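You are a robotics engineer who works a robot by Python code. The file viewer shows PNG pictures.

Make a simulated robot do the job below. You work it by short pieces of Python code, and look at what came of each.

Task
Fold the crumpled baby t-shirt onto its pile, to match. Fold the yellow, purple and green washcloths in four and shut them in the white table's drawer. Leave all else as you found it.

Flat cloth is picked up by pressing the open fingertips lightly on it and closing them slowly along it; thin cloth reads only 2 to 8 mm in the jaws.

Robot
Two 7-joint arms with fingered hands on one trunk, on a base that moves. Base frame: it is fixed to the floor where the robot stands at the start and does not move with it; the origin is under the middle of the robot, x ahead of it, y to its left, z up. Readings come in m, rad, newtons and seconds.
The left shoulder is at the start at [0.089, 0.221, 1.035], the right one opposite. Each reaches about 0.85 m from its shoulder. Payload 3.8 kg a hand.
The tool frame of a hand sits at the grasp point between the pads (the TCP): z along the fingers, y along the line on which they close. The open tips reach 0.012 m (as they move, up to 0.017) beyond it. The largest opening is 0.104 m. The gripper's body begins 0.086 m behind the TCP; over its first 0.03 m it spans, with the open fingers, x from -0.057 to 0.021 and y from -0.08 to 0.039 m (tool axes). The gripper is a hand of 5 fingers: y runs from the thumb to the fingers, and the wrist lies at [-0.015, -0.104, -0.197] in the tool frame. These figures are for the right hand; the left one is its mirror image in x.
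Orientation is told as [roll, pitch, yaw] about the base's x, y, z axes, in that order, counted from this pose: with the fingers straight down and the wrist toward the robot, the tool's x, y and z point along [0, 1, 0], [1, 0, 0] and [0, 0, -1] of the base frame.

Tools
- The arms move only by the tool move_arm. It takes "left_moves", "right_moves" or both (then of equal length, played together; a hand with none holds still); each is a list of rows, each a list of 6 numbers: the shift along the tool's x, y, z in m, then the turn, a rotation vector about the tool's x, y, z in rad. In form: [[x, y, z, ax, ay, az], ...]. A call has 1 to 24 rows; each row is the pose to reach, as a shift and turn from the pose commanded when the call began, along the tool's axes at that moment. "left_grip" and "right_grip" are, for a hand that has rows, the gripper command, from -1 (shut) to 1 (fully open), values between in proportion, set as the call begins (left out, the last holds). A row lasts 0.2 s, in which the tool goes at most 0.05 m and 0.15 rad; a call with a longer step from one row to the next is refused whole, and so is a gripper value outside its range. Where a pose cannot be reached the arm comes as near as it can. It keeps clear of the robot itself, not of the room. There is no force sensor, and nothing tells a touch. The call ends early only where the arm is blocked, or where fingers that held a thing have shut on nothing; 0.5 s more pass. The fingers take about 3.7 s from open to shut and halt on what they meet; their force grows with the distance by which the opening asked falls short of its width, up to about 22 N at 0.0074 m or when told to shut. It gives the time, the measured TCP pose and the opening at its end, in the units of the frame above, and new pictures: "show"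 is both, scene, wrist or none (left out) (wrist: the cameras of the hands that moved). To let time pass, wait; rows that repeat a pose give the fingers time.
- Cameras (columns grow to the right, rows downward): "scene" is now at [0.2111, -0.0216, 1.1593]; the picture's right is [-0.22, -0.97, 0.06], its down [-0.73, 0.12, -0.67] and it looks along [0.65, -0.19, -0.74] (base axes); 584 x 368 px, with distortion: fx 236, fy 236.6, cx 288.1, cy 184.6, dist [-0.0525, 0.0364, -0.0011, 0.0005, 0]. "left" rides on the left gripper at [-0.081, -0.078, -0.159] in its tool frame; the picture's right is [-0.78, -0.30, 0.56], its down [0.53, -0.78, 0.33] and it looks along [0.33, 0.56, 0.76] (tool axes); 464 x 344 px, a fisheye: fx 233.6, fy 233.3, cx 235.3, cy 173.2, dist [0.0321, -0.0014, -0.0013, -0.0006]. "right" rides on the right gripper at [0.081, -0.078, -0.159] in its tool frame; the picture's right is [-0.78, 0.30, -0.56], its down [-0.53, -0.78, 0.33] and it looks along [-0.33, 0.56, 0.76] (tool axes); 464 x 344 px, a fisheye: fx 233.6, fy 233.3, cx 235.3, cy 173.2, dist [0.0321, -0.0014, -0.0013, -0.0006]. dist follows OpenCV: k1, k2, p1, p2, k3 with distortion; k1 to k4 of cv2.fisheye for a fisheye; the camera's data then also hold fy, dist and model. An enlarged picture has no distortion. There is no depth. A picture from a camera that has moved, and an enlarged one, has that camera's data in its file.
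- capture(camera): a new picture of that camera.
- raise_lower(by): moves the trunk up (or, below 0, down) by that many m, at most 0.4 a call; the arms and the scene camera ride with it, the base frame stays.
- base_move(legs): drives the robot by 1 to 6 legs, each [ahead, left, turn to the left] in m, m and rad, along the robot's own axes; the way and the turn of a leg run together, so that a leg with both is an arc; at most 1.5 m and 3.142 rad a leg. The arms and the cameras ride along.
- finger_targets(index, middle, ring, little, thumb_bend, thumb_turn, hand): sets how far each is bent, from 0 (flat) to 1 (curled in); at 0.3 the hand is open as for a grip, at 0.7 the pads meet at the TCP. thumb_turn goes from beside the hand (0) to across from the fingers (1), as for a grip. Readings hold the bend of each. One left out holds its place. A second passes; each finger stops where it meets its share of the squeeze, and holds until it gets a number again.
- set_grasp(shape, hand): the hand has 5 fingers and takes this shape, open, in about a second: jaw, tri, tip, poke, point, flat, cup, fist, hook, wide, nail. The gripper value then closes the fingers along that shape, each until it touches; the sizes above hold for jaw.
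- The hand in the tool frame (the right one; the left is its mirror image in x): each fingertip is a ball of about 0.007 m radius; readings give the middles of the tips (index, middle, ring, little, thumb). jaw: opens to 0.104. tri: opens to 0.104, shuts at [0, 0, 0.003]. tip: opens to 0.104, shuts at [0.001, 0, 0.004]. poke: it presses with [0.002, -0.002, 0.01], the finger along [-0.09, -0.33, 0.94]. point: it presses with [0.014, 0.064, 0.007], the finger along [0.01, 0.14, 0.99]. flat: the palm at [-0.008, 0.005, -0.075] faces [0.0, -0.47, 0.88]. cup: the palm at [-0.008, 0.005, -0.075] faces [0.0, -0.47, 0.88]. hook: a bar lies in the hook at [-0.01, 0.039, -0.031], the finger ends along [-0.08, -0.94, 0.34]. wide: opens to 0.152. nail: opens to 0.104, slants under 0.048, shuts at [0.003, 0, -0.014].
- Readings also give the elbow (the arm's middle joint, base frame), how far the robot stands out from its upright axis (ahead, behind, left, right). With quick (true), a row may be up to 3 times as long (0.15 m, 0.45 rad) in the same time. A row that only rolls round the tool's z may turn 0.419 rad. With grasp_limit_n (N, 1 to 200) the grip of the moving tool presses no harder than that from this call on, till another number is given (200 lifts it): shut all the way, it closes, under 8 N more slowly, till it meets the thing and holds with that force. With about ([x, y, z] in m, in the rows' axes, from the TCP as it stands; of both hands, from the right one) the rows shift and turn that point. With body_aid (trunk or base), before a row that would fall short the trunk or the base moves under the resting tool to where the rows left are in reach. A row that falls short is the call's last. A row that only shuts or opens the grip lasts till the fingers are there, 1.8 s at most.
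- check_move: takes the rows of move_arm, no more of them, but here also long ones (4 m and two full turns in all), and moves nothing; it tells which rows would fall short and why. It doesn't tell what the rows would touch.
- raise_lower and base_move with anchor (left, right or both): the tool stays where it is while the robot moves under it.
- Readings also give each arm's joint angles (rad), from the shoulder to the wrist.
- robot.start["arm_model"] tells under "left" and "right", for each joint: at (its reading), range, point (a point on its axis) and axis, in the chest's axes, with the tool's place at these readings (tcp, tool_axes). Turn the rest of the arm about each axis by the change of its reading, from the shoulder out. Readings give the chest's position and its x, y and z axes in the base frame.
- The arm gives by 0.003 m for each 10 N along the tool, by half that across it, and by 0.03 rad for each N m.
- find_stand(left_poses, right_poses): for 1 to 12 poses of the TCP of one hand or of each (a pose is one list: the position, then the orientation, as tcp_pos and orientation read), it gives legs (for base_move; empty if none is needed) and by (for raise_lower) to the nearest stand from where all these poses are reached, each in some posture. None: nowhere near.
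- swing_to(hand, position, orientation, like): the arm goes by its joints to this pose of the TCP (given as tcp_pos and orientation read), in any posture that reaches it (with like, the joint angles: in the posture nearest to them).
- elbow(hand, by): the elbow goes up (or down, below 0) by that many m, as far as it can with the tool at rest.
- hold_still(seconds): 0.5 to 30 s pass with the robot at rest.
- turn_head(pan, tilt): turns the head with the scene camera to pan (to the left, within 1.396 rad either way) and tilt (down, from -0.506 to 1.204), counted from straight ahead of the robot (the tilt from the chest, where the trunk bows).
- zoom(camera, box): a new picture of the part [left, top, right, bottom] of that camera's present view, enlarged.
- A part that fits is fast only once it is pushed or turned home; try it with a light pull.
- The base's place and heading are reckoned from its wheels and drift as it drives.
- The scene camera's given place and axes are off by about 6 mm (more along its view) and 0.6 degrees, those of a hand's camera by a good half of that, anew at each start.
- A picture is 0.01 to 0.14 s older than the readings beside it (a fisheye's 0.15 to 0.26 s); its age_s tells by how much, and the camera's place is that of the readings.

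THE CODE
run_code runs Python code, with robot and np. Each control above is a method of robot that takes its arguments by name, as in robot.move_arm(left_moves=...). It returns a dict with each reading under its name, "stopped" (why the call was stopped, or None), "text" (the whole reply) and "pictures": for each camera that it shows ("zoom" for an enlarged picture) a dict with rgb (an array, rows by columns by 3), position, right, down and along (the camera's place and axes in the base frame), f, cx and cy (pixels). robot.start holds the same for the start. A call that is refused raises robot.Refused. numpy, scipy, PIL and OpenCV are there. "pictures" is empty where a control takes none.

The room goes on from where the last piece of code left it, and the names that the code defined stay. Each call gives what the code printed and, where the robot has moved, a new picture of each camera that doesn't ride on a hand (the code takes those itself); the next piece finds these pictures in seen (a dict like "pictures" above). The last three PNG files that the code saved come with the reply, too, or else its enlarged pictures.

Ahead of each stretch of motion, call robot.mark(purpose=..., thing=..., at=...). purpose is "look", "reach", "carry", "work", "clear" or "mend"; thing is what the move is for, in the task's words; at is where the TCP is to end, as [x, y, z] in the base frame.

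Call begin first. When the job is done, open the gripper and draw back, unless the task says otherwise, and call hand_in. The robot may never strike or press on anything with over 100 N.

Request:
begin()

```text
The code runs in /workdir/runs/start0.
time_s: 0.0
left_tcp_pos: [0.5518, 0.2292, 0.8644]
left_orientation: [0.003, -0.002, 0.004]
left_opening: 0.1036
left_shape: jaw
left_bend: [0.3, 0.3, 0.3, 0.3, 0.3, 0.97]
left_fingertips: [[-0.0056, 0.0576, 0.0033], [0.0108, 0.0591, 0.0042], [0.0281, 0.06, -0.0004], [0.0429, 0.0576, -0.0197], [0.0006, -0.0585, 0.0017]]
left_joint angles: [0.969, 0.867, -0.452, 2.108, 0.777, -1.649, 0.688]
left_elbow: [0.2362, 0.4352, 0.8981]
right_tcp_pos: [0.4829, -0.2043, 0.8856]
right_orientation: [0.0, -0.003, 0.01]
right_opening: 0.1037
right_shape: jaw
right_bend: [0.3, 0.3, 0.3, 0.3, 0.3, 0.97]
right_fingertips: [[0.0059, 0.0577, 0.0035], [-0.0105, 0.0594, 0.0037], [-0.0282, 0.0591, 0.0002], [-0.0427, 0.0575, -0.0194], [-0.0005, -0.0592, 0.0014]]
right_joint angles: [1.007, 1.028, -0.494, 2.361, -2.222, 1.695, -2.243]
right_elbow: [0.2169, -0.464, 0.9301]
trunk travel left (down, up): [-0.127, 0.329]
robot x, y, heading: [0.0033, 0.0003, 0.001]
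stands out: [0.63, 0.32, 0.51, 0.54]
chest position: [0.0511, 0.0, 1.046]
chest axes: [[0.9604, 0.0, -0.2787], [0.0, 1.0, 0.0], [0.2787, 0.0, 0.9604]]
head pan, tilt: [-0.23, 0.557]
at 0 s; pictures: scene
```

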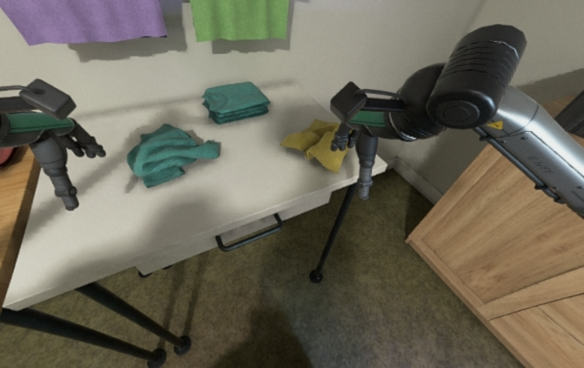

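```python
import numpy as np, cv2, json
from PIL import Image
st=robot.start
print(st.keys())
print({k:v for k,v in st.items() if k not in ('pictures','text')})
p=st['pictures']['scene']
print({k:v for k,v in p.items() if k!='rgb'})
def save(p,name,s=2):
    im=Image.fromarray(p['rgb']); im=im.resize((im.width*s,im.height*s),Image.LANCZOS); im.save(name)
save(p,'s0.png',2)
l=robot.capture(camera='left'); r=robot.capture(camera='right')
print(l.keys()); print(l['text'])
save(l['pictures']['left'],'l0.png'); save(r['pictures']['right'],'r0.png')
```

```text
dict_keys(['stopped', 'text', 'time_s', 'left_tcp_pos', 'left_orientation', 'left_opening', 'left_shape', 'left_bend', 'left_fingertips', 'left_joint angles', 'left_elbow', 'right_tcp_pos', 'right_orientation', 'right_opening', 'right_shape', 'right_bend', 'right_fingertips', 'right_joint angles', 'right_elbow', 'trunk travel left (down, up)', 'robot x, y, heading', 'stands out', 'chest position', 'chest axes', 'head pan, tilt', 'pictures', 'arm_model'])
{'stopped': None, 'time_s': 0.0, 'left_tcp_pos': [0.5518, 0.2292, 0.8644], 'left_orientation': [0.003, -0.002, 0.004], 'left_opening': 0.1036, 'left_shape': 'jaw', 'left_bend': [0.3, 0.3, 0.3, 0.3, 0.3, 0.97], 'left_fingertips': [[-0.0056, 0.0576, 0.0033], [0.0108, 0.0591, 0.0042], [0.0281, 0.06, -0.0004], [0.0429, 0.0576, -0.0197], [0.0006, -0.0585, 0.0017]], 'left_joint angles': [0.969, 0.867, -0.452, 2.108, 0.777, -1.649, 0.688], 'left_elbow': [0.2362, 0.4352, 0.8981], 'right_tcp_pos': [0.4829, -0.2043, 0.8856], 'right_orientation': [0.0, -0.003, 0.01], 'right_opening': 0.1037, 'right_shape': 'jaw', 'right_bend': [0.3, 0.3, 0.3, 0.3, 0.3, 0.97], 'right_fingertips': [[0.0059, 0.0577, 0.0035], [-0.0105, 0.0594, 0.0037], [-0.0282, 0.0591, 0.0002], [-0.0427, 0.0575, -0.0194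], [-0.0005, -0.0592, 0.0014]], 'right_joint angles': [1.007, 1.028, -0.494, 2.361, -2.222, 1.695, -2.243], 'right_elbow': [0.2169, -0.464, 0.9301], 'trunk travel left (down, up)': [-0.127, 0.329], 'robot x, y, heading': [0.0033, 0.0003, 0.001], 'stands out': [0.63, 0.32, 0.51, 0.54], 'chest position': [0.0511, 0.0, 1.046], 'chest axes': [[0.9604, 0.0, -0.2787], [0.0, 1.0, 0.0], [0.2787, 0.0, 0.9604]], 'head pan, tilt': [-0.23, 0.557], 'arm_model': {'left': {'at': [0.96831, 0.86743, -0.45239, 2.10766, 0.7772, -1.64881, 0.68836], 'range': [[-1.15192, 2.96706], [-0.40143, 2.56563], [-2.56563, 2.56563], [0.03491, 2.51327], [-2.86234, 2.86234], [-2.00713, 2.00713], [-3.00197, 3.00197]], 'point': [[0.0396, 0.1521, 0.0002], [0.0396, 0.2211, 0.0002], [0.0863, 0.2879, -0.0319], [0.2185, 0.4354, -0.0905], [0.286, 0.3841, -0.0219], [0.3755, 0.2429, 0.1257], [0.4196, 0.2432, 0.0928]], 'axis': [[0.0, -1.0, 0.0], [0.5665, 0.0, 0.8241], [-0.533, -0.7626, 0.3664], [0.3176, -0.5817, -0.7488], [-0.4012, 0.6331, -0.662], [-0.3761, -0.7729, -0.5111], [-0.8014, -0.0056, 0.5981]], 'slides': [False, False, False, False, False, False, False], 'tcp': [0.5311, 0.2291, -0.0344], 'tool_axes': [[-0.005, 1.0, 0.0025], [0.96, 0.0041, 0.2801], [0.2801, 0.0039, -0.96]]}, 'right': {'at': [1.00688, 1.0273, -0.49428, 2.36143, -2.22128, 1.69506, -2.24275], 'range': [[-1.15192, 2.96706], [-0.40143, 2.56563], [-2.56563, 2.56563], [0.03491, 2.51327], [-2.86234, 2.86234], [-2.00713, 2.00713], [-3.00197, 3.00197]], 'point': [[0.0396, -0.1521, 0.0002], [0.0396, -0.2211, 0.0002], [0.0779, -0.2961, -0.024], [0.1913, -0.4638, -0.0649], [0.245, -0.3945, 0.0], [0.3033, -0.2203, 0.1265], [0.3475, -0.22, 0.0937]], 'axis': [[0.0, -1.0, 0.0], [-0.5342, 0.0, -0.8454], [0.4371, -0.8559, -0.2762], [-0.3835, -0.4552, 0.8036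], [0.2616, 0.7809, 0.5672], [-0.4725, 0.616, -0.6303], [0.8027, 0.0055, -0.5964]], 'slides': [False, False, False, False, False, False, False], 'tcp': [0.459, -0.2044, -0.0333], 'tool_axes': [[-0.0094, 1.0, -0.0034], [0.9593, 0.0099, 0.2821], [0.2821, -0.0006, -0.9594]]}}}
{'position': array([ 0.2111, -0.0216,  1.1593]), 'right': array([-0.2199, -0.9734,  0.0638]), 'down': array([-0.7308,  0.121 , -0.6718]), 'along': array([ 0.6463, -0.1943, -0.738 ]), 'f': 236.0, 'cx': 288.1, 'cy': 184.6, 'fy': 236.6, 'dist': array([-0.0525,  0.0364, -0.0011,  0.0005,  0.    ]), 'model': 'radial', 'age_s': 0.04}
dict_keys(['stopped', 'text', 'taken', 'pictures'])
taken
at 0 s; pictures: s0.png, l0.png, r0.png
```

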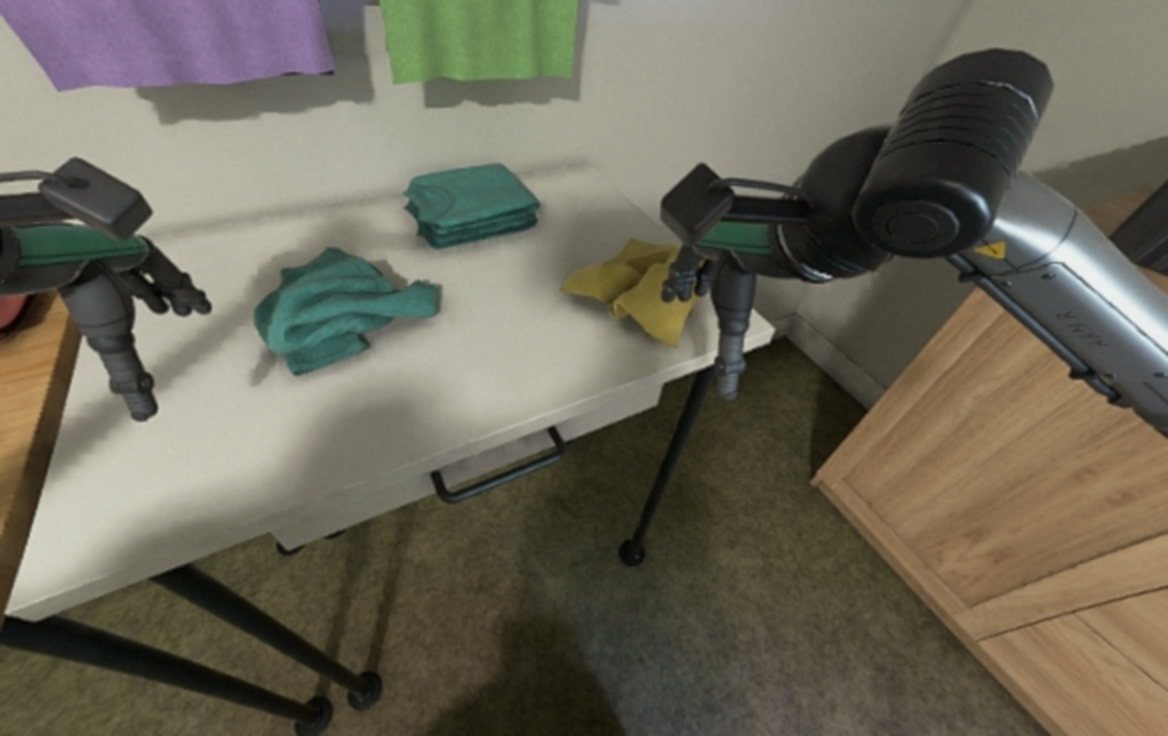

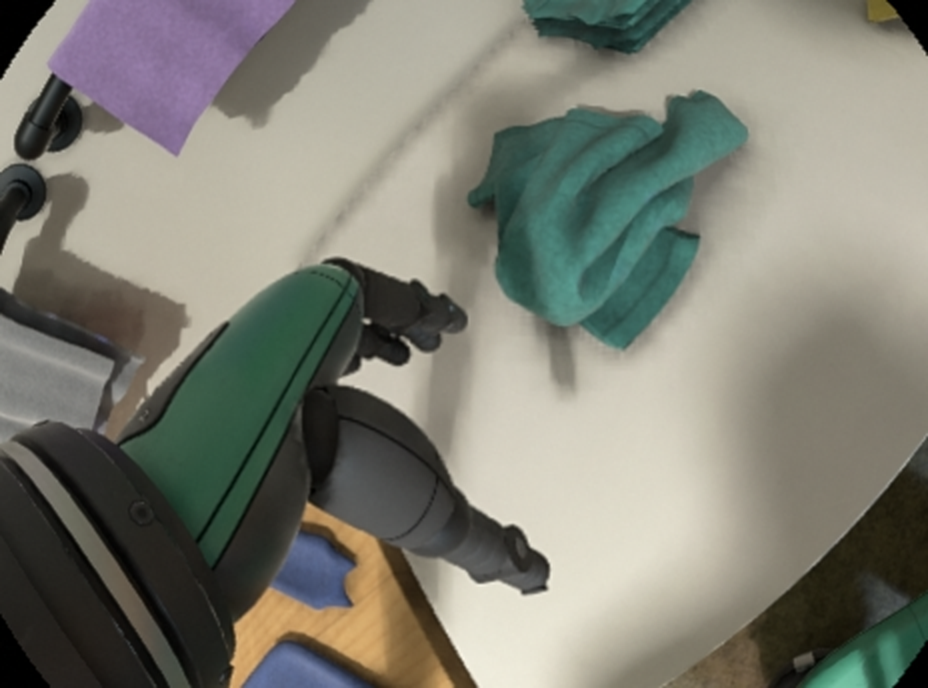

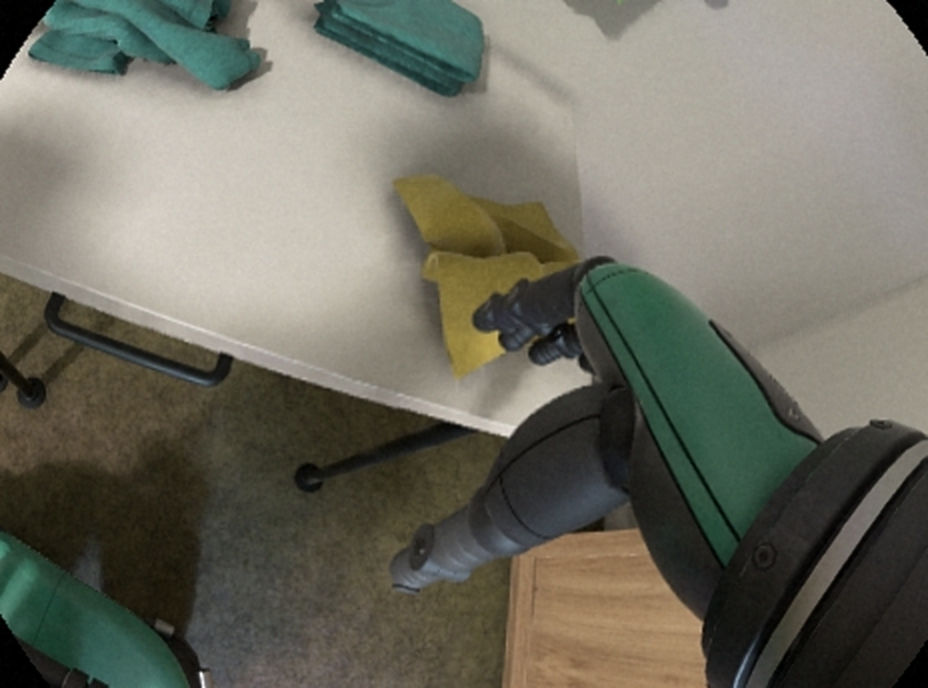

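```python
def zoom(cam,box,name=None):
    z=robot.zoom(camera=cam,box=box)['pictures']['zoom']
    if name: Image.fromarray(z['rgb']).save(name)
    return z
z1=zoom('scene',[190,70,280,135],'z1.png')
print({k:(v if k!='rgb' else v.shape) for k,v in z1.items()})
z2=zoom('scene',[115,110,235,200],'z2.png')
z3=zoom('left',[220,20,390,190],'z3.png')
```

```text
{'position': array([ 0.2111, -0.0216,  1.1593]), 'right': array([-0.2199, -0.9734,  0.0638]), 'down': array([-0.7308,  0.121 , -0.6718]), 'along': array([ 0.6463, -0.1943, -0.738 ]), 'f': 1323.2, 'cx': 594.0, 'cy': 650.2, 'age_s': 0.04, 'rgb': (372, 584, 3)}
at 0 s; pictures: z1.png, z2.png, z3.png
```

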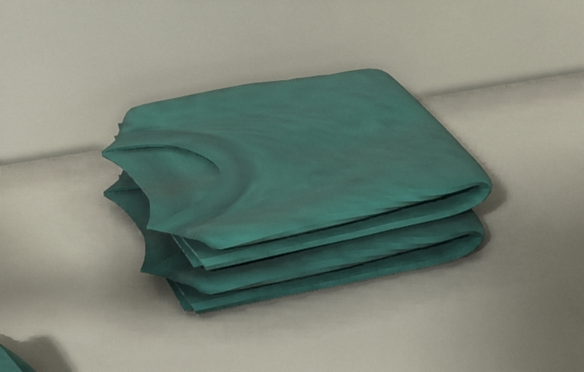

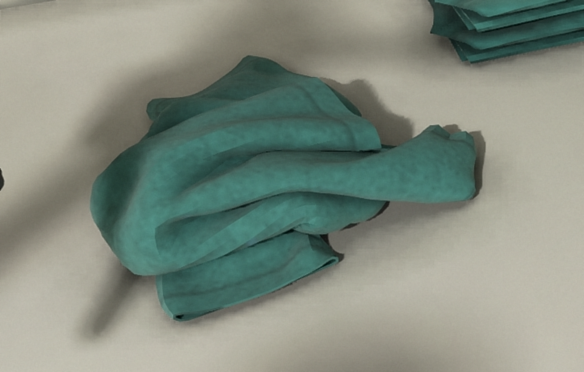

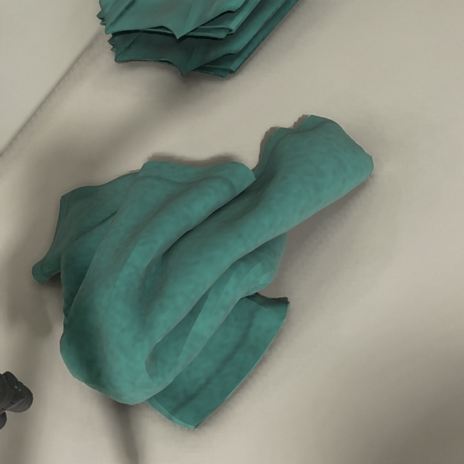

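```python
P0=st['pictures']['scene']; L0=l['pictures']['left']; R0=r['pictures']['right']
Z1=z1;Z2=z2;Z3=z3
zl=zoom('left',[240,0,370,50],'z4.png')
zr=zoom('right',[140,0,260,60],'z5.png')
robot.mark(purpose='look',thing='purple and green washcloths',at=[0.55,0.23,0.864])
o=robot.turn_head(pan=0.15,tilt=0.05)
P1=o['pictures']['scene']; save(P1,'s1.png')
print({k:v for k,v in P1.items() if k!='rgb'})
```

```text
{'position': array([0.2285, 0.0145, 1.2055]), 'right': array([ 0.1429, -0.9889, -0.0415]), 'down': array([-0.3288, -0.0079, -0.9444]), 'along': array([ 0.9335,  0.1486, -0.3263]), 'f': 236.0, 'cx': 288.1, 'cy': 184.6, 'fy': 236.6, 'dist': array([-0.0525,  0.0364, -0.0011,  0.0005,  0.    ]), 'model': 'radial', 'age_s': 0.045}
at 1 s; pictures: scene, z4.png, z5.png, s1.png
```

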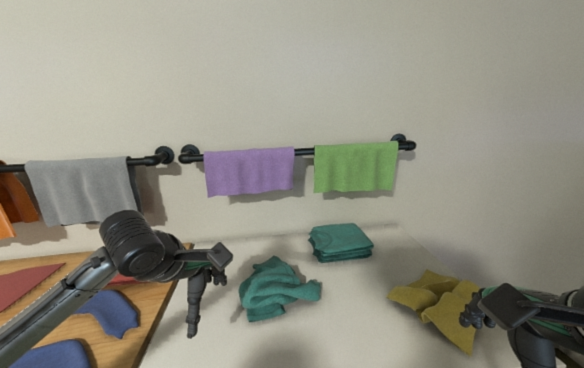

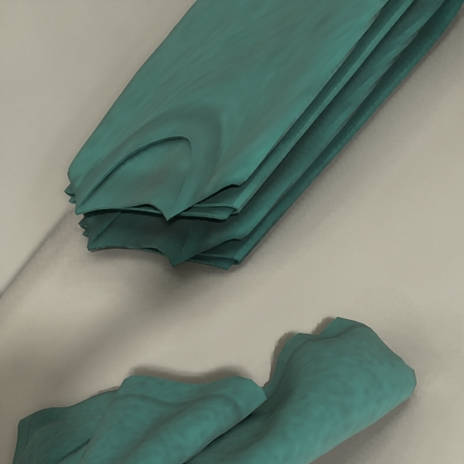

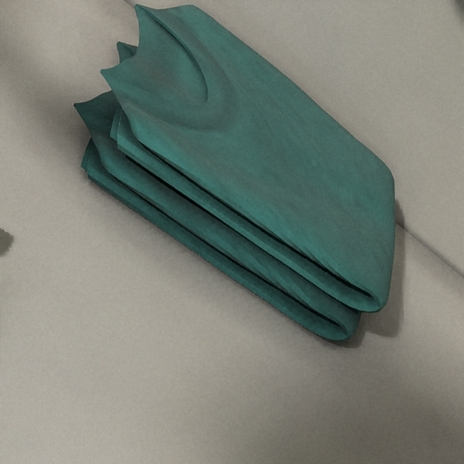

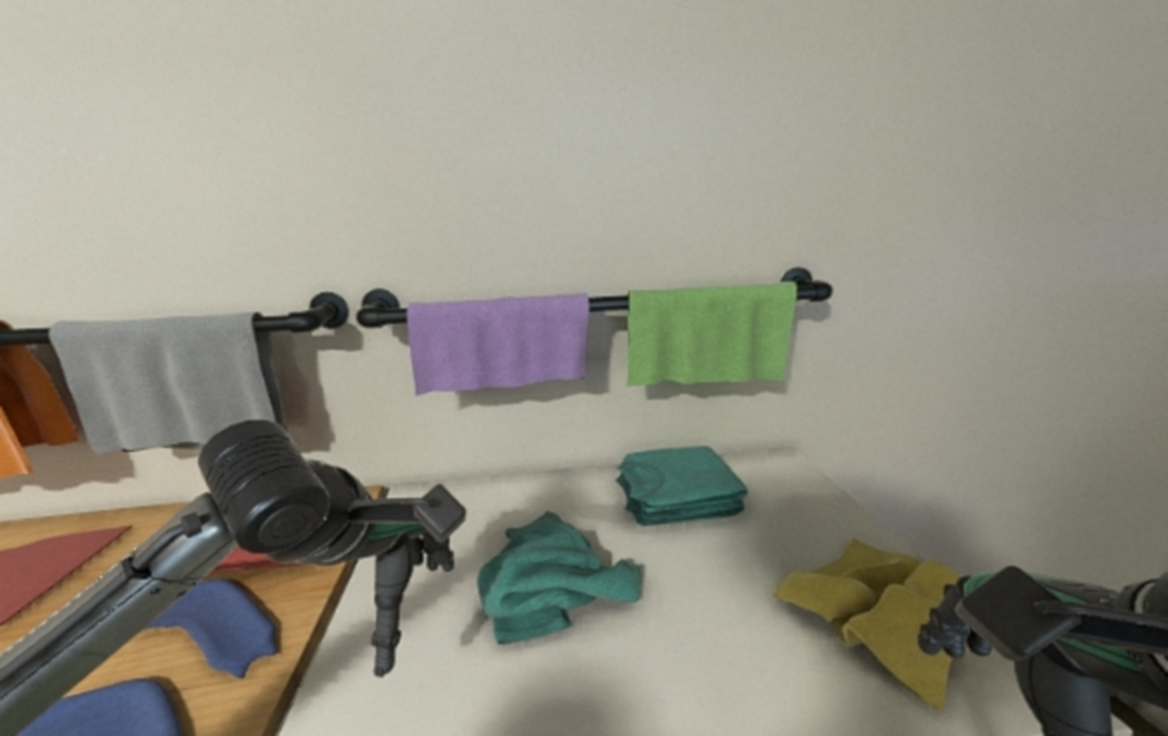

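```python
def ray(p,u,v):
    f=p['f']; fy=p.get('fy',f)
    K=np.array([[f,0,p['cx']],[0,fy,p['cy']],[0,0,1.]])
    m=p.get('model',None)
    pt=np.array([[[u,v]]],float)
    if m is None or 'dist' not in p:
        x,y=(u-p['cx'])/f,(v-p['cy'])/fy
    elif m=='radial':
        x,y=cv2.undistortPoints(pt,K,np.array(p['dist']))[0,0]
    else:
        xd,yd=(u-p['cx'])/f,(v-p['cy'])/fy
        td=np.hypot(xd,yd); k=p['dist']; th=td
        for i in range(20):
            th=td/(1+k[0]*th**2+k[1]*th**4+k[2]*th**6+k[3]*th**8)
        s=np.sin(th)/max(td,1e-9)
        d=xd*s*p['right']+yd*s*p['down']+np.cos(th)*p['along']
        return np.array(p['position']),d/np.linalg.norm(d)
    d=x*p['right']+y*p['down']+p['along']
    return np.array(p['position']),d/np.linalg.norm(d)
def proj(p,X):
    X=np.atleast_2d(np.array(X,float))-p['position']
    c=np.stack([X@p['right'],X@p['down'],X@p['along']],1)
    f=p['f']; fy=p.get('fy',f); m=p.get('model',None)
    if m is None or 'dist' not in p:
        x=c[:,0]/c[:,2]; y=c[:,1]/c[:,2]
    elif m=='radial':
        x=c[:,0]/c[:,2]; y=c[:,1]/c[:,2]; k=p['dist']; r2=x*x+y*y
        g=1+k[0]*r2+k[1]*r2**2+k[4]*r2**3
        x,y=x*g+2*k[2]*x*y+k[3]*(r2+2*x*x), y*g+k[2]*(r2+2*y*y)+2*k[3]*x*y
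    else:
        rr=np.hypot(c[:,0],c[:,1]); th=np.arctan2(rr,c[:,2]); k=p['dist']
        td=th*(1+k[0]*th**2+k[1]*th**4+k[2]*th**6+k[3]*th**8)
        x=c[:,0]/np.maximum(rr,1e-9)*td; y=c[:,1]/np.maximum(rr,1e-9)*td
    return np.stack([p['cx']+f*x,p['cy']+fy*y],1)
def onz(p,u,v,z):
    o,d=ray(p,u,v); return o+d*(z-o[2])/d[2]
def onx(p,u,v,x):
    o,d=ray(p,u,v); return o+d*(x-o[0])/d[0]
def tri(*obs):
    A=np.zeros((3,3));b=np.zeros(3);rs=[]
    for p,u,v in obs:
        o,d=ray(p,u,v);M=np.eye(3)-np.outer(d,d);A+=M;b+=M@o;rs.append((o,M))
    X=np.linalg.solve(A,b)
    return X.round(4),np.round([np.linalg.norm(M@(X-o)) for o,M in rs],4)
np.set_printoptions(precision=4,suppress=True)
print(L0['model'])
# sleeve corner
print('sleeve corner',tri((Z2,176,319),(Z3,194,429),(R0,30/2,56/2)))
print('sleeve corner2',tri((Z2,341,258),(Z3,289,300)))
print('yellow tip near',tri((P0,675/2,346/2),(R0,458/2,379/2),(P1,940/2,710/2)))
print('yellow tip left',tri((P0,561/2,289/2),(R0,393/2,182/2),(P1,775/2,594/2)))
print('pile corner', tri((Z1,191,312),(zl,228,268),(zr,83,172)))
print('pile neck', tri((Z1,148,229),(zl,168,220),(zr,102,71)))
print('pile neck2', tri((Z1,103,152),(zl,77,212),(zr,137,6)))
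print('purple bl',tri((P0,57/2,90/2),(P1,415/2,394/2),(L0,178/2,156/2)))
print('handle l',tri((P0,446/2,498/2),(R0,52/2,325/2)))
print('handle r',tri((P0,561/2,455/2),(R0,215/2,381/2)))
print('leg foot',tri((P0,631/2,553/2),(R0,309/2,478/2)))
```

```text
fisheye
sleeve corner (array([0.5807, 0.1682, 0.7865]), array([0.0023, 0.0035, 0.0016]))
sleeve corner2 (array([0.621 , 0.0935, 0.7788]), array([0.0033, 0.0033]))
yellow tip near (array([ 0.5715, -0.248 ,  0.7665]), array([0.0028, 0.0068, 0.0055]))
yellow tip left (array([ 0.6426, -0.1227,  0.8142]), array([0.002 , 0.0058, 0.0039]))
pile corner (array([0.7895, 0.0287, 0.7873]), array([0.0059, 0.0042, 0.0031]))
pile neck (array([0.8121, 0.042 , 0.819 ]), array([0.0049, 0.0027, 0.0025]))
pile neck2 (array([0.8885, 0.0644, 0.818 ]), array([0.0046, 0.0027, 0.0023]))
purple bl (array([0.7761, 0.3218, 0.9786]), array([0.0025, 0.0017, 0.0018]))
handle l (array([0.4655, 0.0339, 0.6886]), array([0.0008, 0.0008]))
handle r (array([ 0.504 , -0.0972,  0.679 ]), array([0.0039, 0.0039]))
leg foot (array([ 0.6396, -0.3518, -0.111 ]), array([0.0034, 0.0034]))
at 1 s; pictures: none, as the robot has not moved
```

```python
def ortho(p,z,xr=(0.3,1.05),yr=(-0.5,0.5),res=0.001,grid=0.05,name=None,marks=()):
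    # picture: up = +x, left = +y
    xs=np.arange(xr[1],xr[0],-res); ys=np.arange(yr[1],yr[0],-res)
    X,Y=np.meshgrid(xs,ys,indexing='ij')
    P=np.stack([X.ravel(),Y.ravel(),np.full(X.size,z)],1)
    uv=proj(p,P).astype(np.float32)
    behind=((P-p['position'])@p['along'])<0.01
    uv[behind]=-10
    im=cv2.remap(p['rgb'],uv[:,0].reshape(X.shape),uv[:,1].reshape(X.shape),cv2.INTER_CUBIC)
    im=np.ascontiguousarray(im)
    if grid:
        ov=im.copy()
        for x in np.arange(np.ceil(xr[0]/grid)*grid,xr[1],grid):
            r_=int(round((xr[1]-x)/res)); cv2.line(ov,(0,r_),(im.shape[1],r_),(255,255,0),1); cv2.putText(im,'%.2f'%x,(2,r_-2),0,0.4,(255,0,0),1);cv2.putText(ov,'%.2f'%x,(2,r_-2),0,0.4,(255,0,0),1)
        for y in np.arange(np.ceil(yr[0]/grid)*grid,yr[1],grid):
            c_=int(round((yr[1]-y)/res)); cv2.line(ov,(c_,0),(c_,im.shape[0]),(255,255,0),1); cv2.putText(im,'%.2f'%y,(c_+2,12),0,0.4,(255,0,0),1);cv2.putText(ov,'%.2f'%y,(c_+2,12),0,0.4,(255,0,0),1)
        im=cv2.addWeighted(im,0.72,ov,0.28,0)
    for m in marks:
        cv2.circle(im,(int(round((yr[1]-m[1])/res)),int(round((xr[1]-m[0])/res))),4,(255,0,255),1)
    if name: Image.fromarray(im).save(name)
    return im
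ortho(P0,0.775,name='o0.png'); ortho(L0,0.775,name='o1.png'); _=ortho(R0,0.775,name='o2.png')
```

```text
at 1 s; pictures: o0.png, o1.png, o2.png
```

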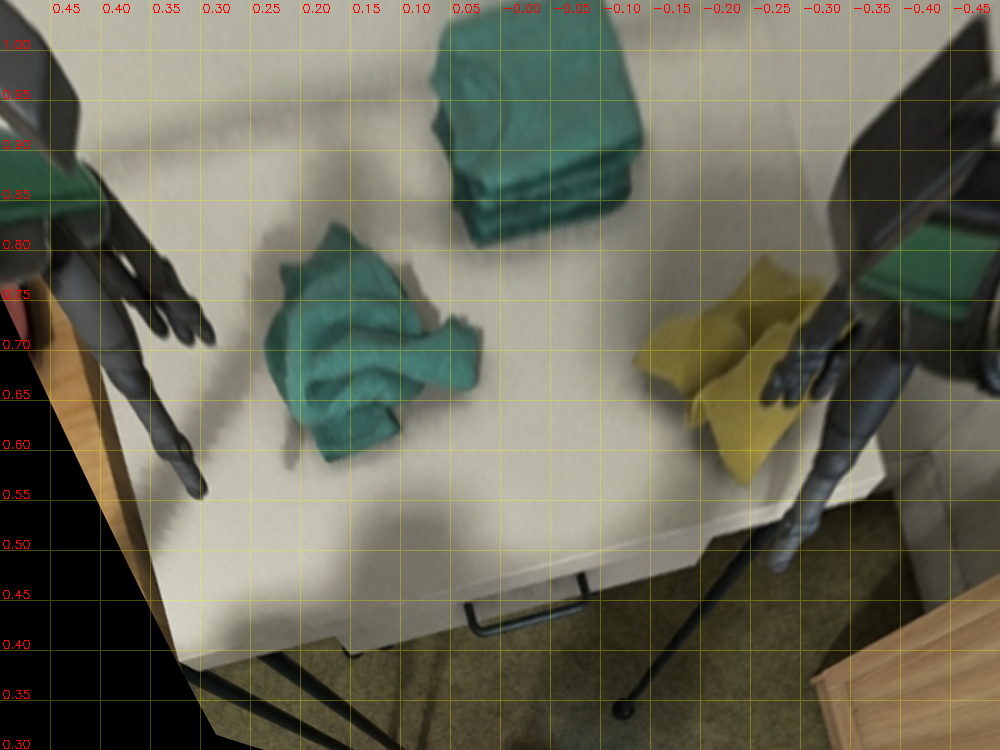

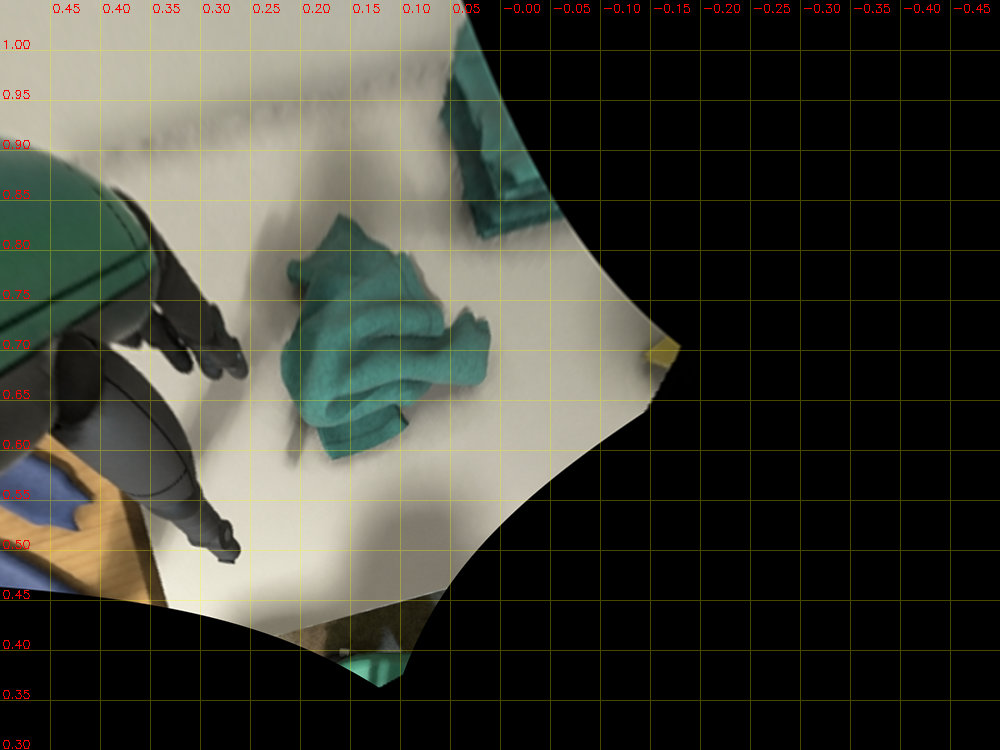

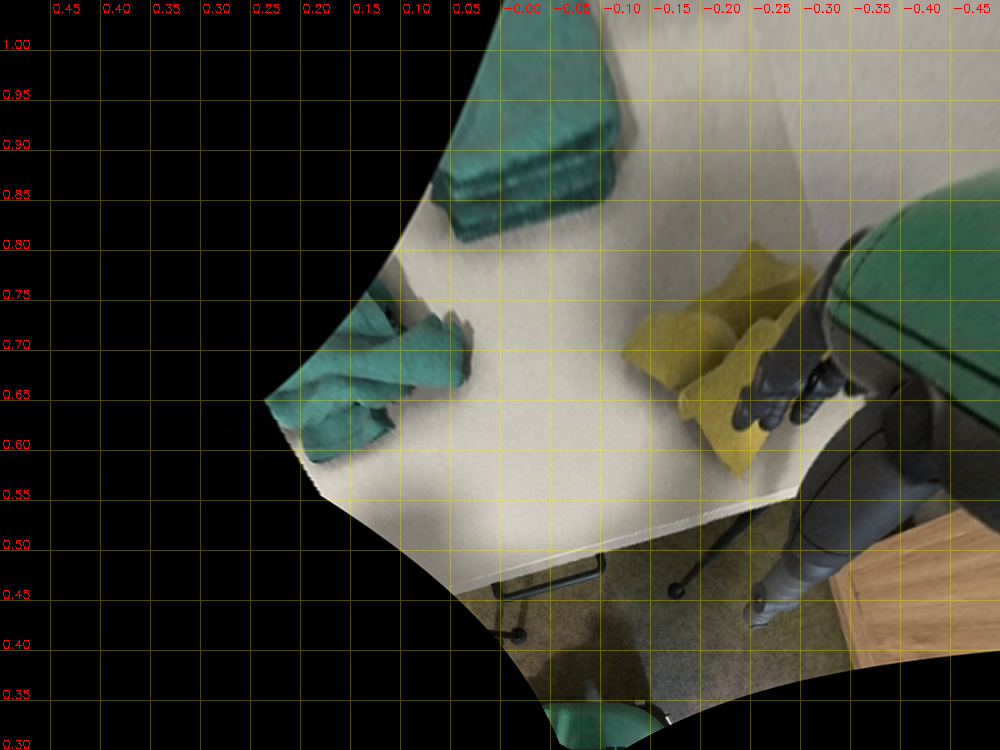

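```python
for n,(u,v) in dict(footR=(631,556),footL=(366,692),footW=(316,718),footBL=(290,545),cab=(812,482),cab2=(1050,736),cab3=(880,402),corner=(785,335)).items():
    print(n,onz(P0,u/2,v/2,0.015))
for n,(u,v) in dict(FL=(7,612),FR=(774,328),BR=(590,163)).items():
    print(n,onz(P0,u/2,v/2,0.778))
print('purple bl',tri((P0,57/2,90/2),(P1,415/2,394/2),(L0,178/2,156/2)))
print('purple br',tri((P0,333/2,70/2),(P1,585/2,377/2)))
print('rail l end',tri((P1,366/2,318/2),(L0,32/2,140/2)))
print('rail l mount',tri((P1,380/2,306/2),(L0,55/2,122/2)))
print('purple tl',tri((P1,408/2,305/2),(L0,49/2,66/2)))
za=zoom('scene',[170,130,310,215],'z1.png')
zb=zoom('scene',[295,125,435,210],'z2.png')
zc=zoom('scene',[375,255,495,365],'z3.png')
print(robot.find_stand(left_poses=[[0.84,0.07,0.83,0,-0.5,0.0]],right_poses=[[0.87,-0.1,0.83,0,-0.5,0.6]]))
```

```text
footR [ 0.5887 -0.3197  0.015 ]
footL [0.4303 0.287  0.015 ]
footW [0.4074 0.3762 0.015 ]
footBL [0.771  0.4811 0.015 ]
cab [ 0.6833 -0.8883  0.015 ]
cab2 [ 0.0805 -1.0484  0.015 ]
cab3 [ 0.9045 -1.2857  0.015 ]
corner [ 1.2525 -1.1254  0.015 ]
FL [0.3881 0.3174 0.778 ]
FR [ 0.572  -0.3817  0.778 ]
BR [ 1.0413 -0.2601  0.778 ]
purple bl (array([0.7761, 0.3218, 0.9786]), array([0.0025, 0.0017, 0.0018]))
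purple br (array([0.794 , 0.0925, 0.998 ]), array([0.0012, 0.0012]))
rail l end (array([0.7904, 0.3806, 1.0791]), array([0.0024, 0.0024]))
rail l mount (array([0.8656, 0.4054, 1.0795]), array([0.0008, 0.0008]))
purple tl (array([0.7988, 0.3251, 1.0932]), array([0.0002, 0.0002]))
{'stopped': None, 'text': 'legs: [[0.15, 0.0, 0.0]]\nby: 0.0', 'legs': [[0.15, 0.0, 0.0]], 'by': 0.0, 'pictures': {}}
at 1 s; pictures: scene, z1.png, z2.png, z3.png
```

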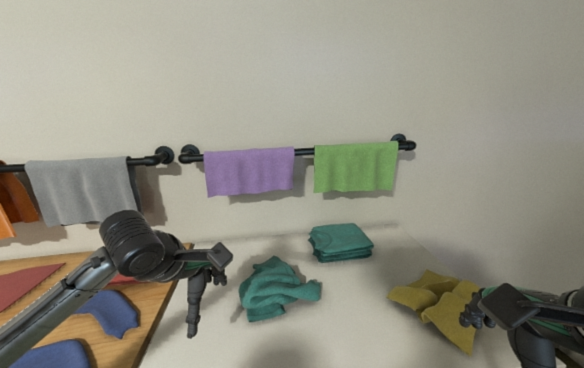

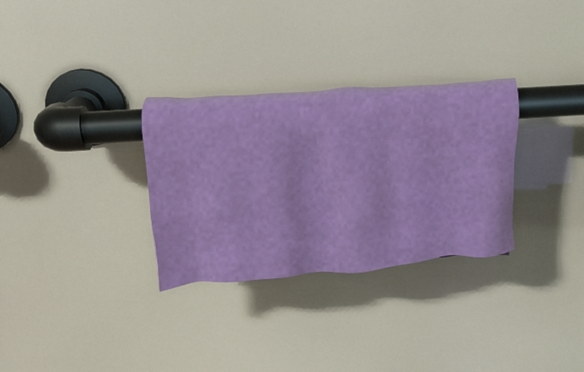

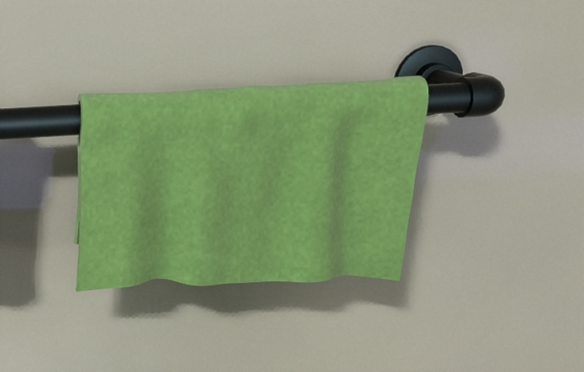

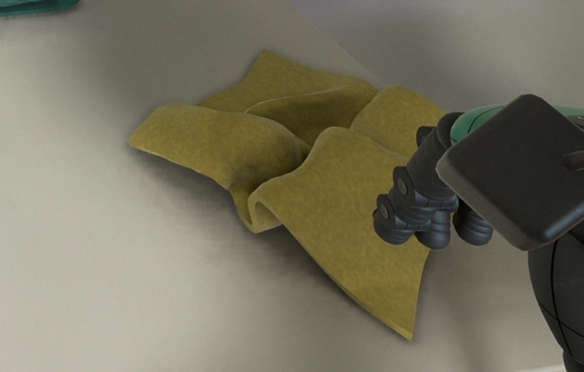

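```python
Za=zoom('scene',[230,248,330,328],'z1.png')
Zb=zoom('left',[228,35,378,185],'z2.png')
Zc=zoom('right',[0,0,140,70],'z3.png')
for n in ['z1.png','z2.png','z3.png']:
    im=Image.open(n); a=np.array(im.resize((im.width*2,im.height*2),Image.LANCZOS)).astype(float)
    Image.fromarray(np.clip(a*1.35,0,255).astype(np.uint8)).save(n)
```

```text
at 1 s; pictures: z1.png, z2.png, z3.png
```

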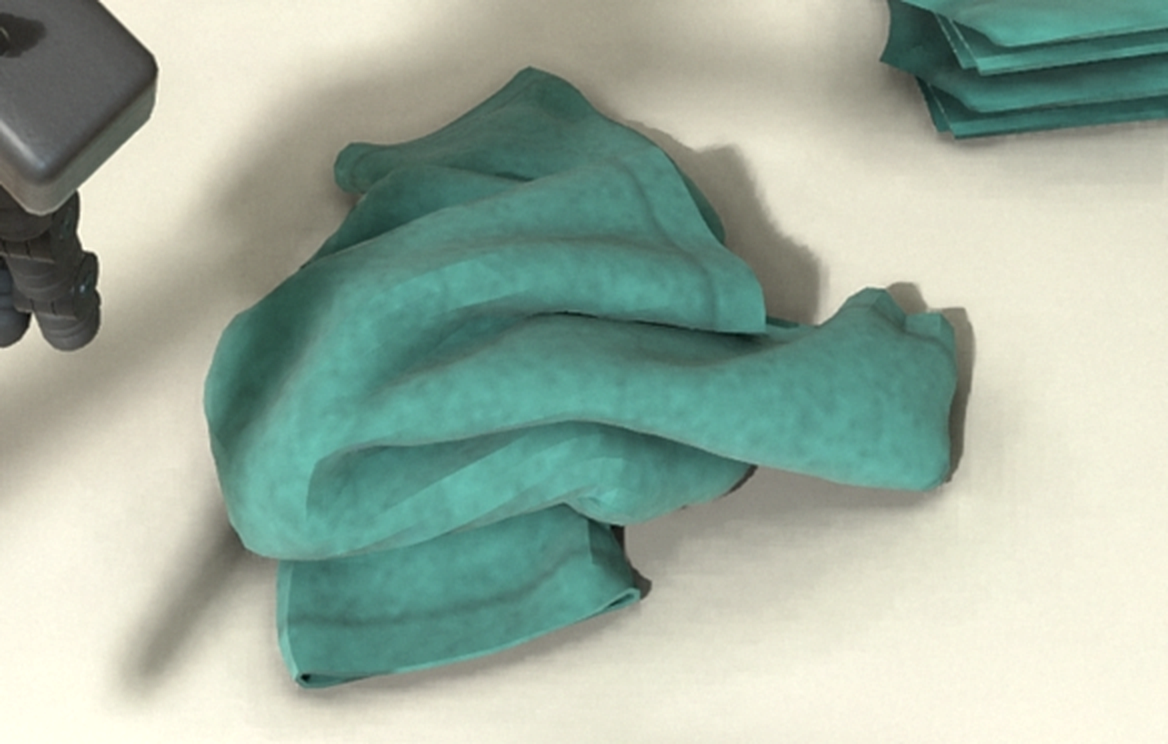

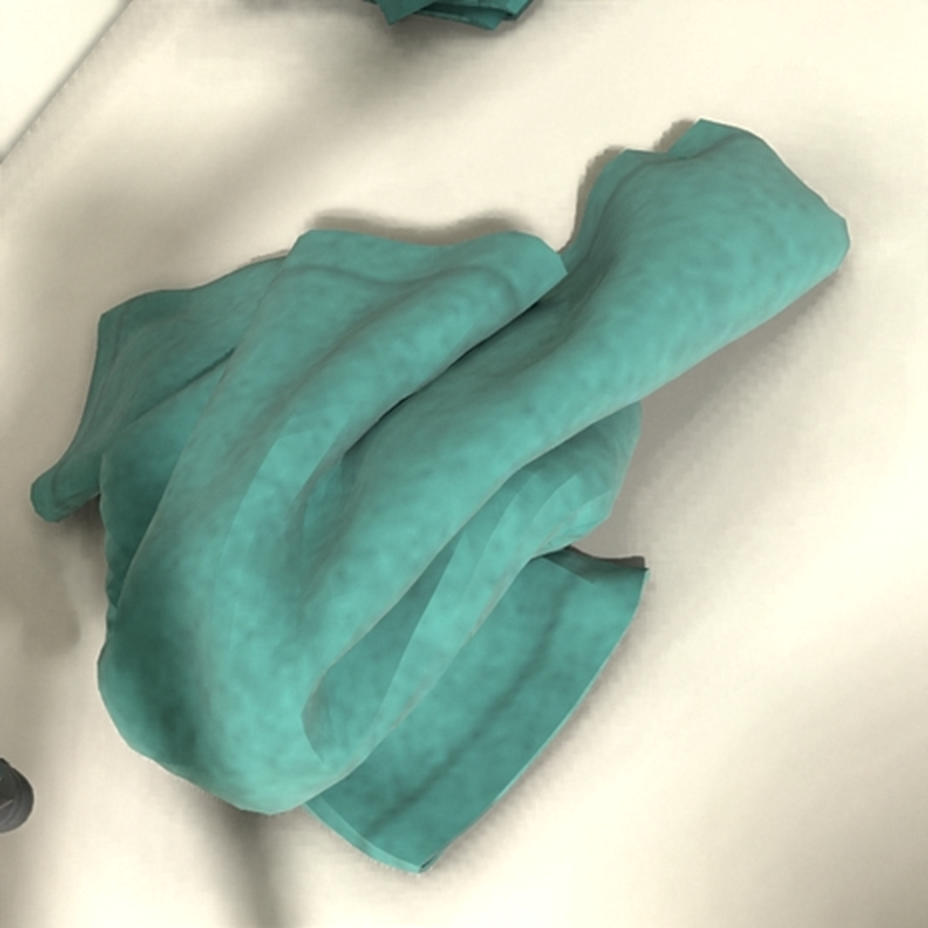

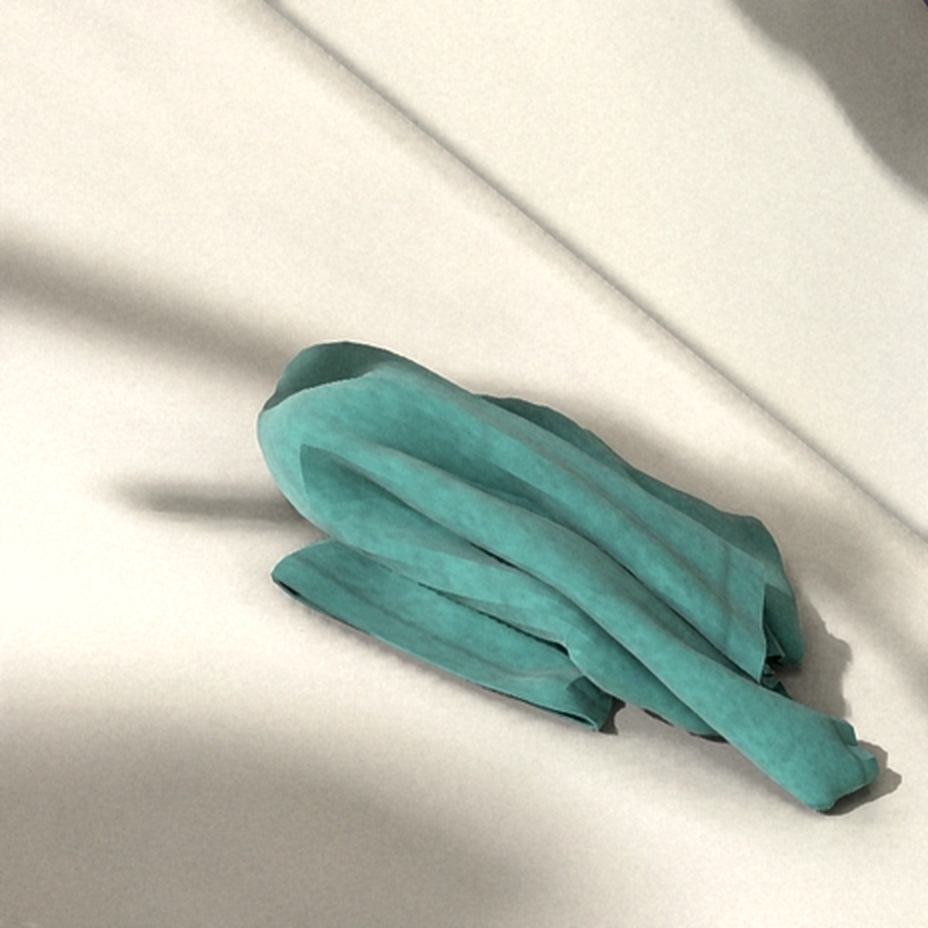

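```python
from scipy.spatial.transform import Rotation as Rot, Slerp
from scipy.optimize import least_squares
AM=st['arm_model']
R00=np.array([[0,1,0],[1,0,0],[0,0,-1.]]).T
def Rof(rpy): return Rot.from_euler('xyz',rpy).as_matrix()@R00
def rpyof(R): return Rot.from_matrix(R@R00.T).as_euler('xyz')
def chest(o): return np.array(o['chest position']),np.array(o['chest axes']).T
def fk(h,q,ch,pts=False):
    m=AM[h]; R=np.eye(3); t=np.zeros(3); J=[]
    for i in range(7):
        a=np.array(m['axis'][i]);a/=np.linalg.norm(a); p=np.array(m['point'][i])
        J.append(ch[0]+ch[1]@(R@p+t))
        Ri=Rot.from_rotvec(a*(q[i]-m['at'][i])).as_matrix()
        t=R@(p-Ri@p)+t; R=R@Ri
    P=ch[0]+ch[1]@(R@np.array(m['tcp'])+t); Rt=ch[1]@R@np.array(m['tool_axes']).T
    return (P,Rt,J) if pts else (P,Rt)
S=o
for h in ['left','right']:
    P,Rt,J=fk(h,S[h+'_joint angles'],chest(S),True); print(P,rpyof(Rt),S[h+'_tcp_pos'],np.array(J))
def ik(h,P,R,ch,q0,w=0.01):
    rg=np.array(AM[h]['range']); q0=np.clip(np.array(q0,float),rg[:,0]+0.03,rg[:,1]-0.03)
    def f(q):
        p,r=fk(h,q,ch); return np.r_[(p-P)*5,Rot.from_matrix(r@R.T).as_rotvec(),w*(q-q0)]
    s=least_squares(f,q0,bounds=(rg[:,0]+0.02,rg[:,1]-0.02),max_nfev=60)
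    e=f(s.x); return s.x,np.linalg.norm(e[:3])/5,np.linalg.norm(e[3:6])
import time; t0=time.time()
ch=chest(S)
for h,sg in [('left',1),('right',-1)]:
  for x in [0.4,0.55,0.7]:
    for y in [0.15,0.0]:
      row=[]
      for yaw in [-0.5,0,0.5,1.0,1.57]:
        q,e,er=ik(h,np.array([x,y*sg,0.785]),Rof([0,0,-sg*yaw]),ch,S[h+'_joint angles'])
        row.append('%.3f/%.2f'%(e,er))
      print(h,x,y*sg,row)
print(time.time()-t0)
```

```text
[0.5516 0.229  0.8654] [ 0.0038 -0.0026  0.0036] [0.5518, 0.2292, 0.8644] [[0.0891 0.1521 1.0352]
 [0.0891 0.2211 1.0352]
 [0.125  0.2879 0.9913]
 [0.2358 0.4353 0.8982]
 [0.3196 0.384  0.9454]
 [0.4466 0.2428 1.0624]
 [0.4798 0.2431 1.0186]]
[ 0.4828 -0.2049  0.8863] [-0.0014 -0.0043  0.0089] [0.4829, -0.2043, 0.8856] [[ 0.0891 -0.1521  1.0352]
 [ 0.0891 -0.2211  1.0352]
 [ 0.1191 -0.2961  1.0013]
 [ 0.2165 -0.4639  0.9305]
 [ 0.2863 -0.3947  0.9779]
 [ 0.3776 -0.2205  1.083 ]
 [ 0.411  -0.2203  1.0393]]
left 0.4 0.15 ['0.006/0.03', '0.019/0.09', '0.012/0.06', '0.000/0.00', '0.000/0.00']
left 0.4 0.0 ['0.000/0.00', '0.000/0.00', '0.000/0.00', '0.000/0.00', '0.000/0.00']
left 0.55 0.15 ['0.000/0.00', '0.000/0.00', '0.000/0.00', '0.000/0.00', '0.000/0.00']
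left 0.55 0.0 ['0.000/0.00', '0.000/0.00', '0.000/0.00', '0.000/0.00', '0.000/0.00']
left 0.7 0.15 ['0.000/0.00', '0.000/0.00', '0.000/0.00', '0.000/0.00', '0.003/0.02']
left 0.7 0.0 ['0.000/0.00', '0.000/0.00', '0.000/0.00', '0.000/0.00', '0.007/0.04']
right 0.4 -0.15 ['0.006/0.03', '0.019/0.09', '0.012/0.06', '0.004/0.03', '0.044/0.34']
right 0.4 -0.0 ['0.000/0.00', '0.000/0.00', '0.000/0.00', '0.000/0.00', '0.012/0.14']
right 0.55 -0.15 ['0.000/0.00', '0.000/0.00', '0.000/0.00', '0.012/0.15', '0.043/0.48']
right 0.55 -0.0 ['0.000/0.00', '0.000/0.00', '0.000/0.00', '0.000/0.00', '0.026/0.35']
right 0.7 -0.15 ['0.000/0.00', '0.000/0.00', '0.000/0.00', '0.025/0.33', '0.003/0.24']
right 0.7 -0.0 ['0.000/0.00', '0.000/0.00', '0.000/0.00', '0.019/0.22', '0.008/0.22']
2.2472996711730957
at 1 s; pictures: none, as the robot has not moved
```

```python
def brief(o):
    print('t',o['time_s'],'stopped',o['stopped'])
    for h in ['left','right']:
        print(' ',h,o[h+'_tcp_pos'],o[h+'_orientation'],'open',o[h+'_opening'],'q',o[h+'_joint angles'])
    print('  base',o['robot x, y, heading'],'chest',o['chest position'],o['chest axes'][0],'trunk',o['trunk travel left (down, up)'])
robot.mark(purpose='reach',thing='baby t-shirt',at=[0.62,0.32,1.01])
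o=robot.raise_lower(by=0.15); brief(o)
o=robot.base_move(legs=[[0.132,-0.0565,0.256]]); brief(o)
o=robot.turn_head(pan=0.0,tilt=0.72); S=o
print(o['text'])
P2=o['pictures']['scene']; save(P2,'s1.png')
L2=robot.capture(camera='left')['pictures']['left']; R2=robot.capture(camera='right')['pictures']['right']
save(L2,'l0.png'); save(R2,'r0.png')
```

```text
t 3.8 stopped None
  left [0.5524, 0.2293, 1.0129] [0.002, 0.0, 0.005] open 0.1036 q [0.801, 0.689, -0.445, 1.887, 0.642, -1.613, 0.541]
  right [0.4834, -0.2045, 1.0344] [-0.003, 0.0, 0.01] open 0.1037 q [1.087, 1.058, -0.848, 2.164, -2.208, 1.508, -2.236]
  base [0.0034, 0.0003, 0.001] chest [-0.004, -0.0002, 1.2059] [0.9963, 0.0, -0.0865] trunk [-0.277, 0.179]
t 5.6 stopped None
  left [0.6101, 0.3226, 1.015] [0.001, -0.003, 0.258] open 0.1036 q [0.803, 0.689, -0.445, 1.887, 0.644, -1.614, 0.541]
  right [0.6519, -0.1147, 1.0364] [-0.004, -0.002, 0.265] open 0.1037 q [1.089, 1.058, -0.848, 2.164, -2.208, 1.508, -2.236]
  base [0.1367, -0.039, 0.25] chest [0.1283, -0.0391, 1.206] [0.9646, 0.25, -0.0841] trunk [-0.277, 0.179]
time_s: 7.1
left_tcp_pos: [0.612, 0.3218, 1.0145]
left_orientation: [0.001, -0.002, 0.258]
left_opening: 0.1036
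left_shape: jaw
left_bend: [0.3, 0.3, 0.3, 0.3, 0.3, 0.97]
left_fingertips: [[-0.0056, 0.0576, 0.0033], [0.0108, 0.0591, 0.0042], [0.0281, 0.06, -0.0004], [0.0429, 0.0576, -0.0197], [0.0006, -0.0585, 0.0017]]
left_joint angles: [0.803, 0.689, -0.445, 1.887, 0.644, -1.614, 0.541]
left_elbow: [0.238, 0.3982, 1.044]
right_tcp_pos: [0.6541, -0.1155, 1.0355]
right_orientation: [-0.004, -0.002, 0.264]
right_opening: 0.1037
right_shape: jaw
right_bend: [0.3, 0.3, 0.3, 0.3, 0.3, 0.97]
right_fingertips: [[0.0059, 0.0577, 0.0035], [-0.0105, 0.0594, 0.0037], [-0.0282, 0.0591, 0.0002], [-0.0427, 0.0575, -0.0194], [-0.0005, -0.0592, 0.0014]]
right_joint angles: [1.089, 1.058, -0.848, 2.164, -2.208, 1.508, -2.236]
right_elbow: [0.4281, -0.4432, 1.1322]
trunk travel left (down, up): [-0.277, 0.179]
robot x, y, heading: [0.1371, -0.0391, 0.25]
stands out: [0.63, 0.39, 0.48, 0.54]
chest position: [0.1306, -0.0398, 1.2058]
chest axes: [[0.9645, 0.2499, -0.0857], [-0.2508, 0.968, 0.0], [0.083, 0.0215, 0.9963]]
head pan, tilt: [0.0, 0.721]
at 7 s; pictures: scene, s1.png, l0.png, r0.png
```

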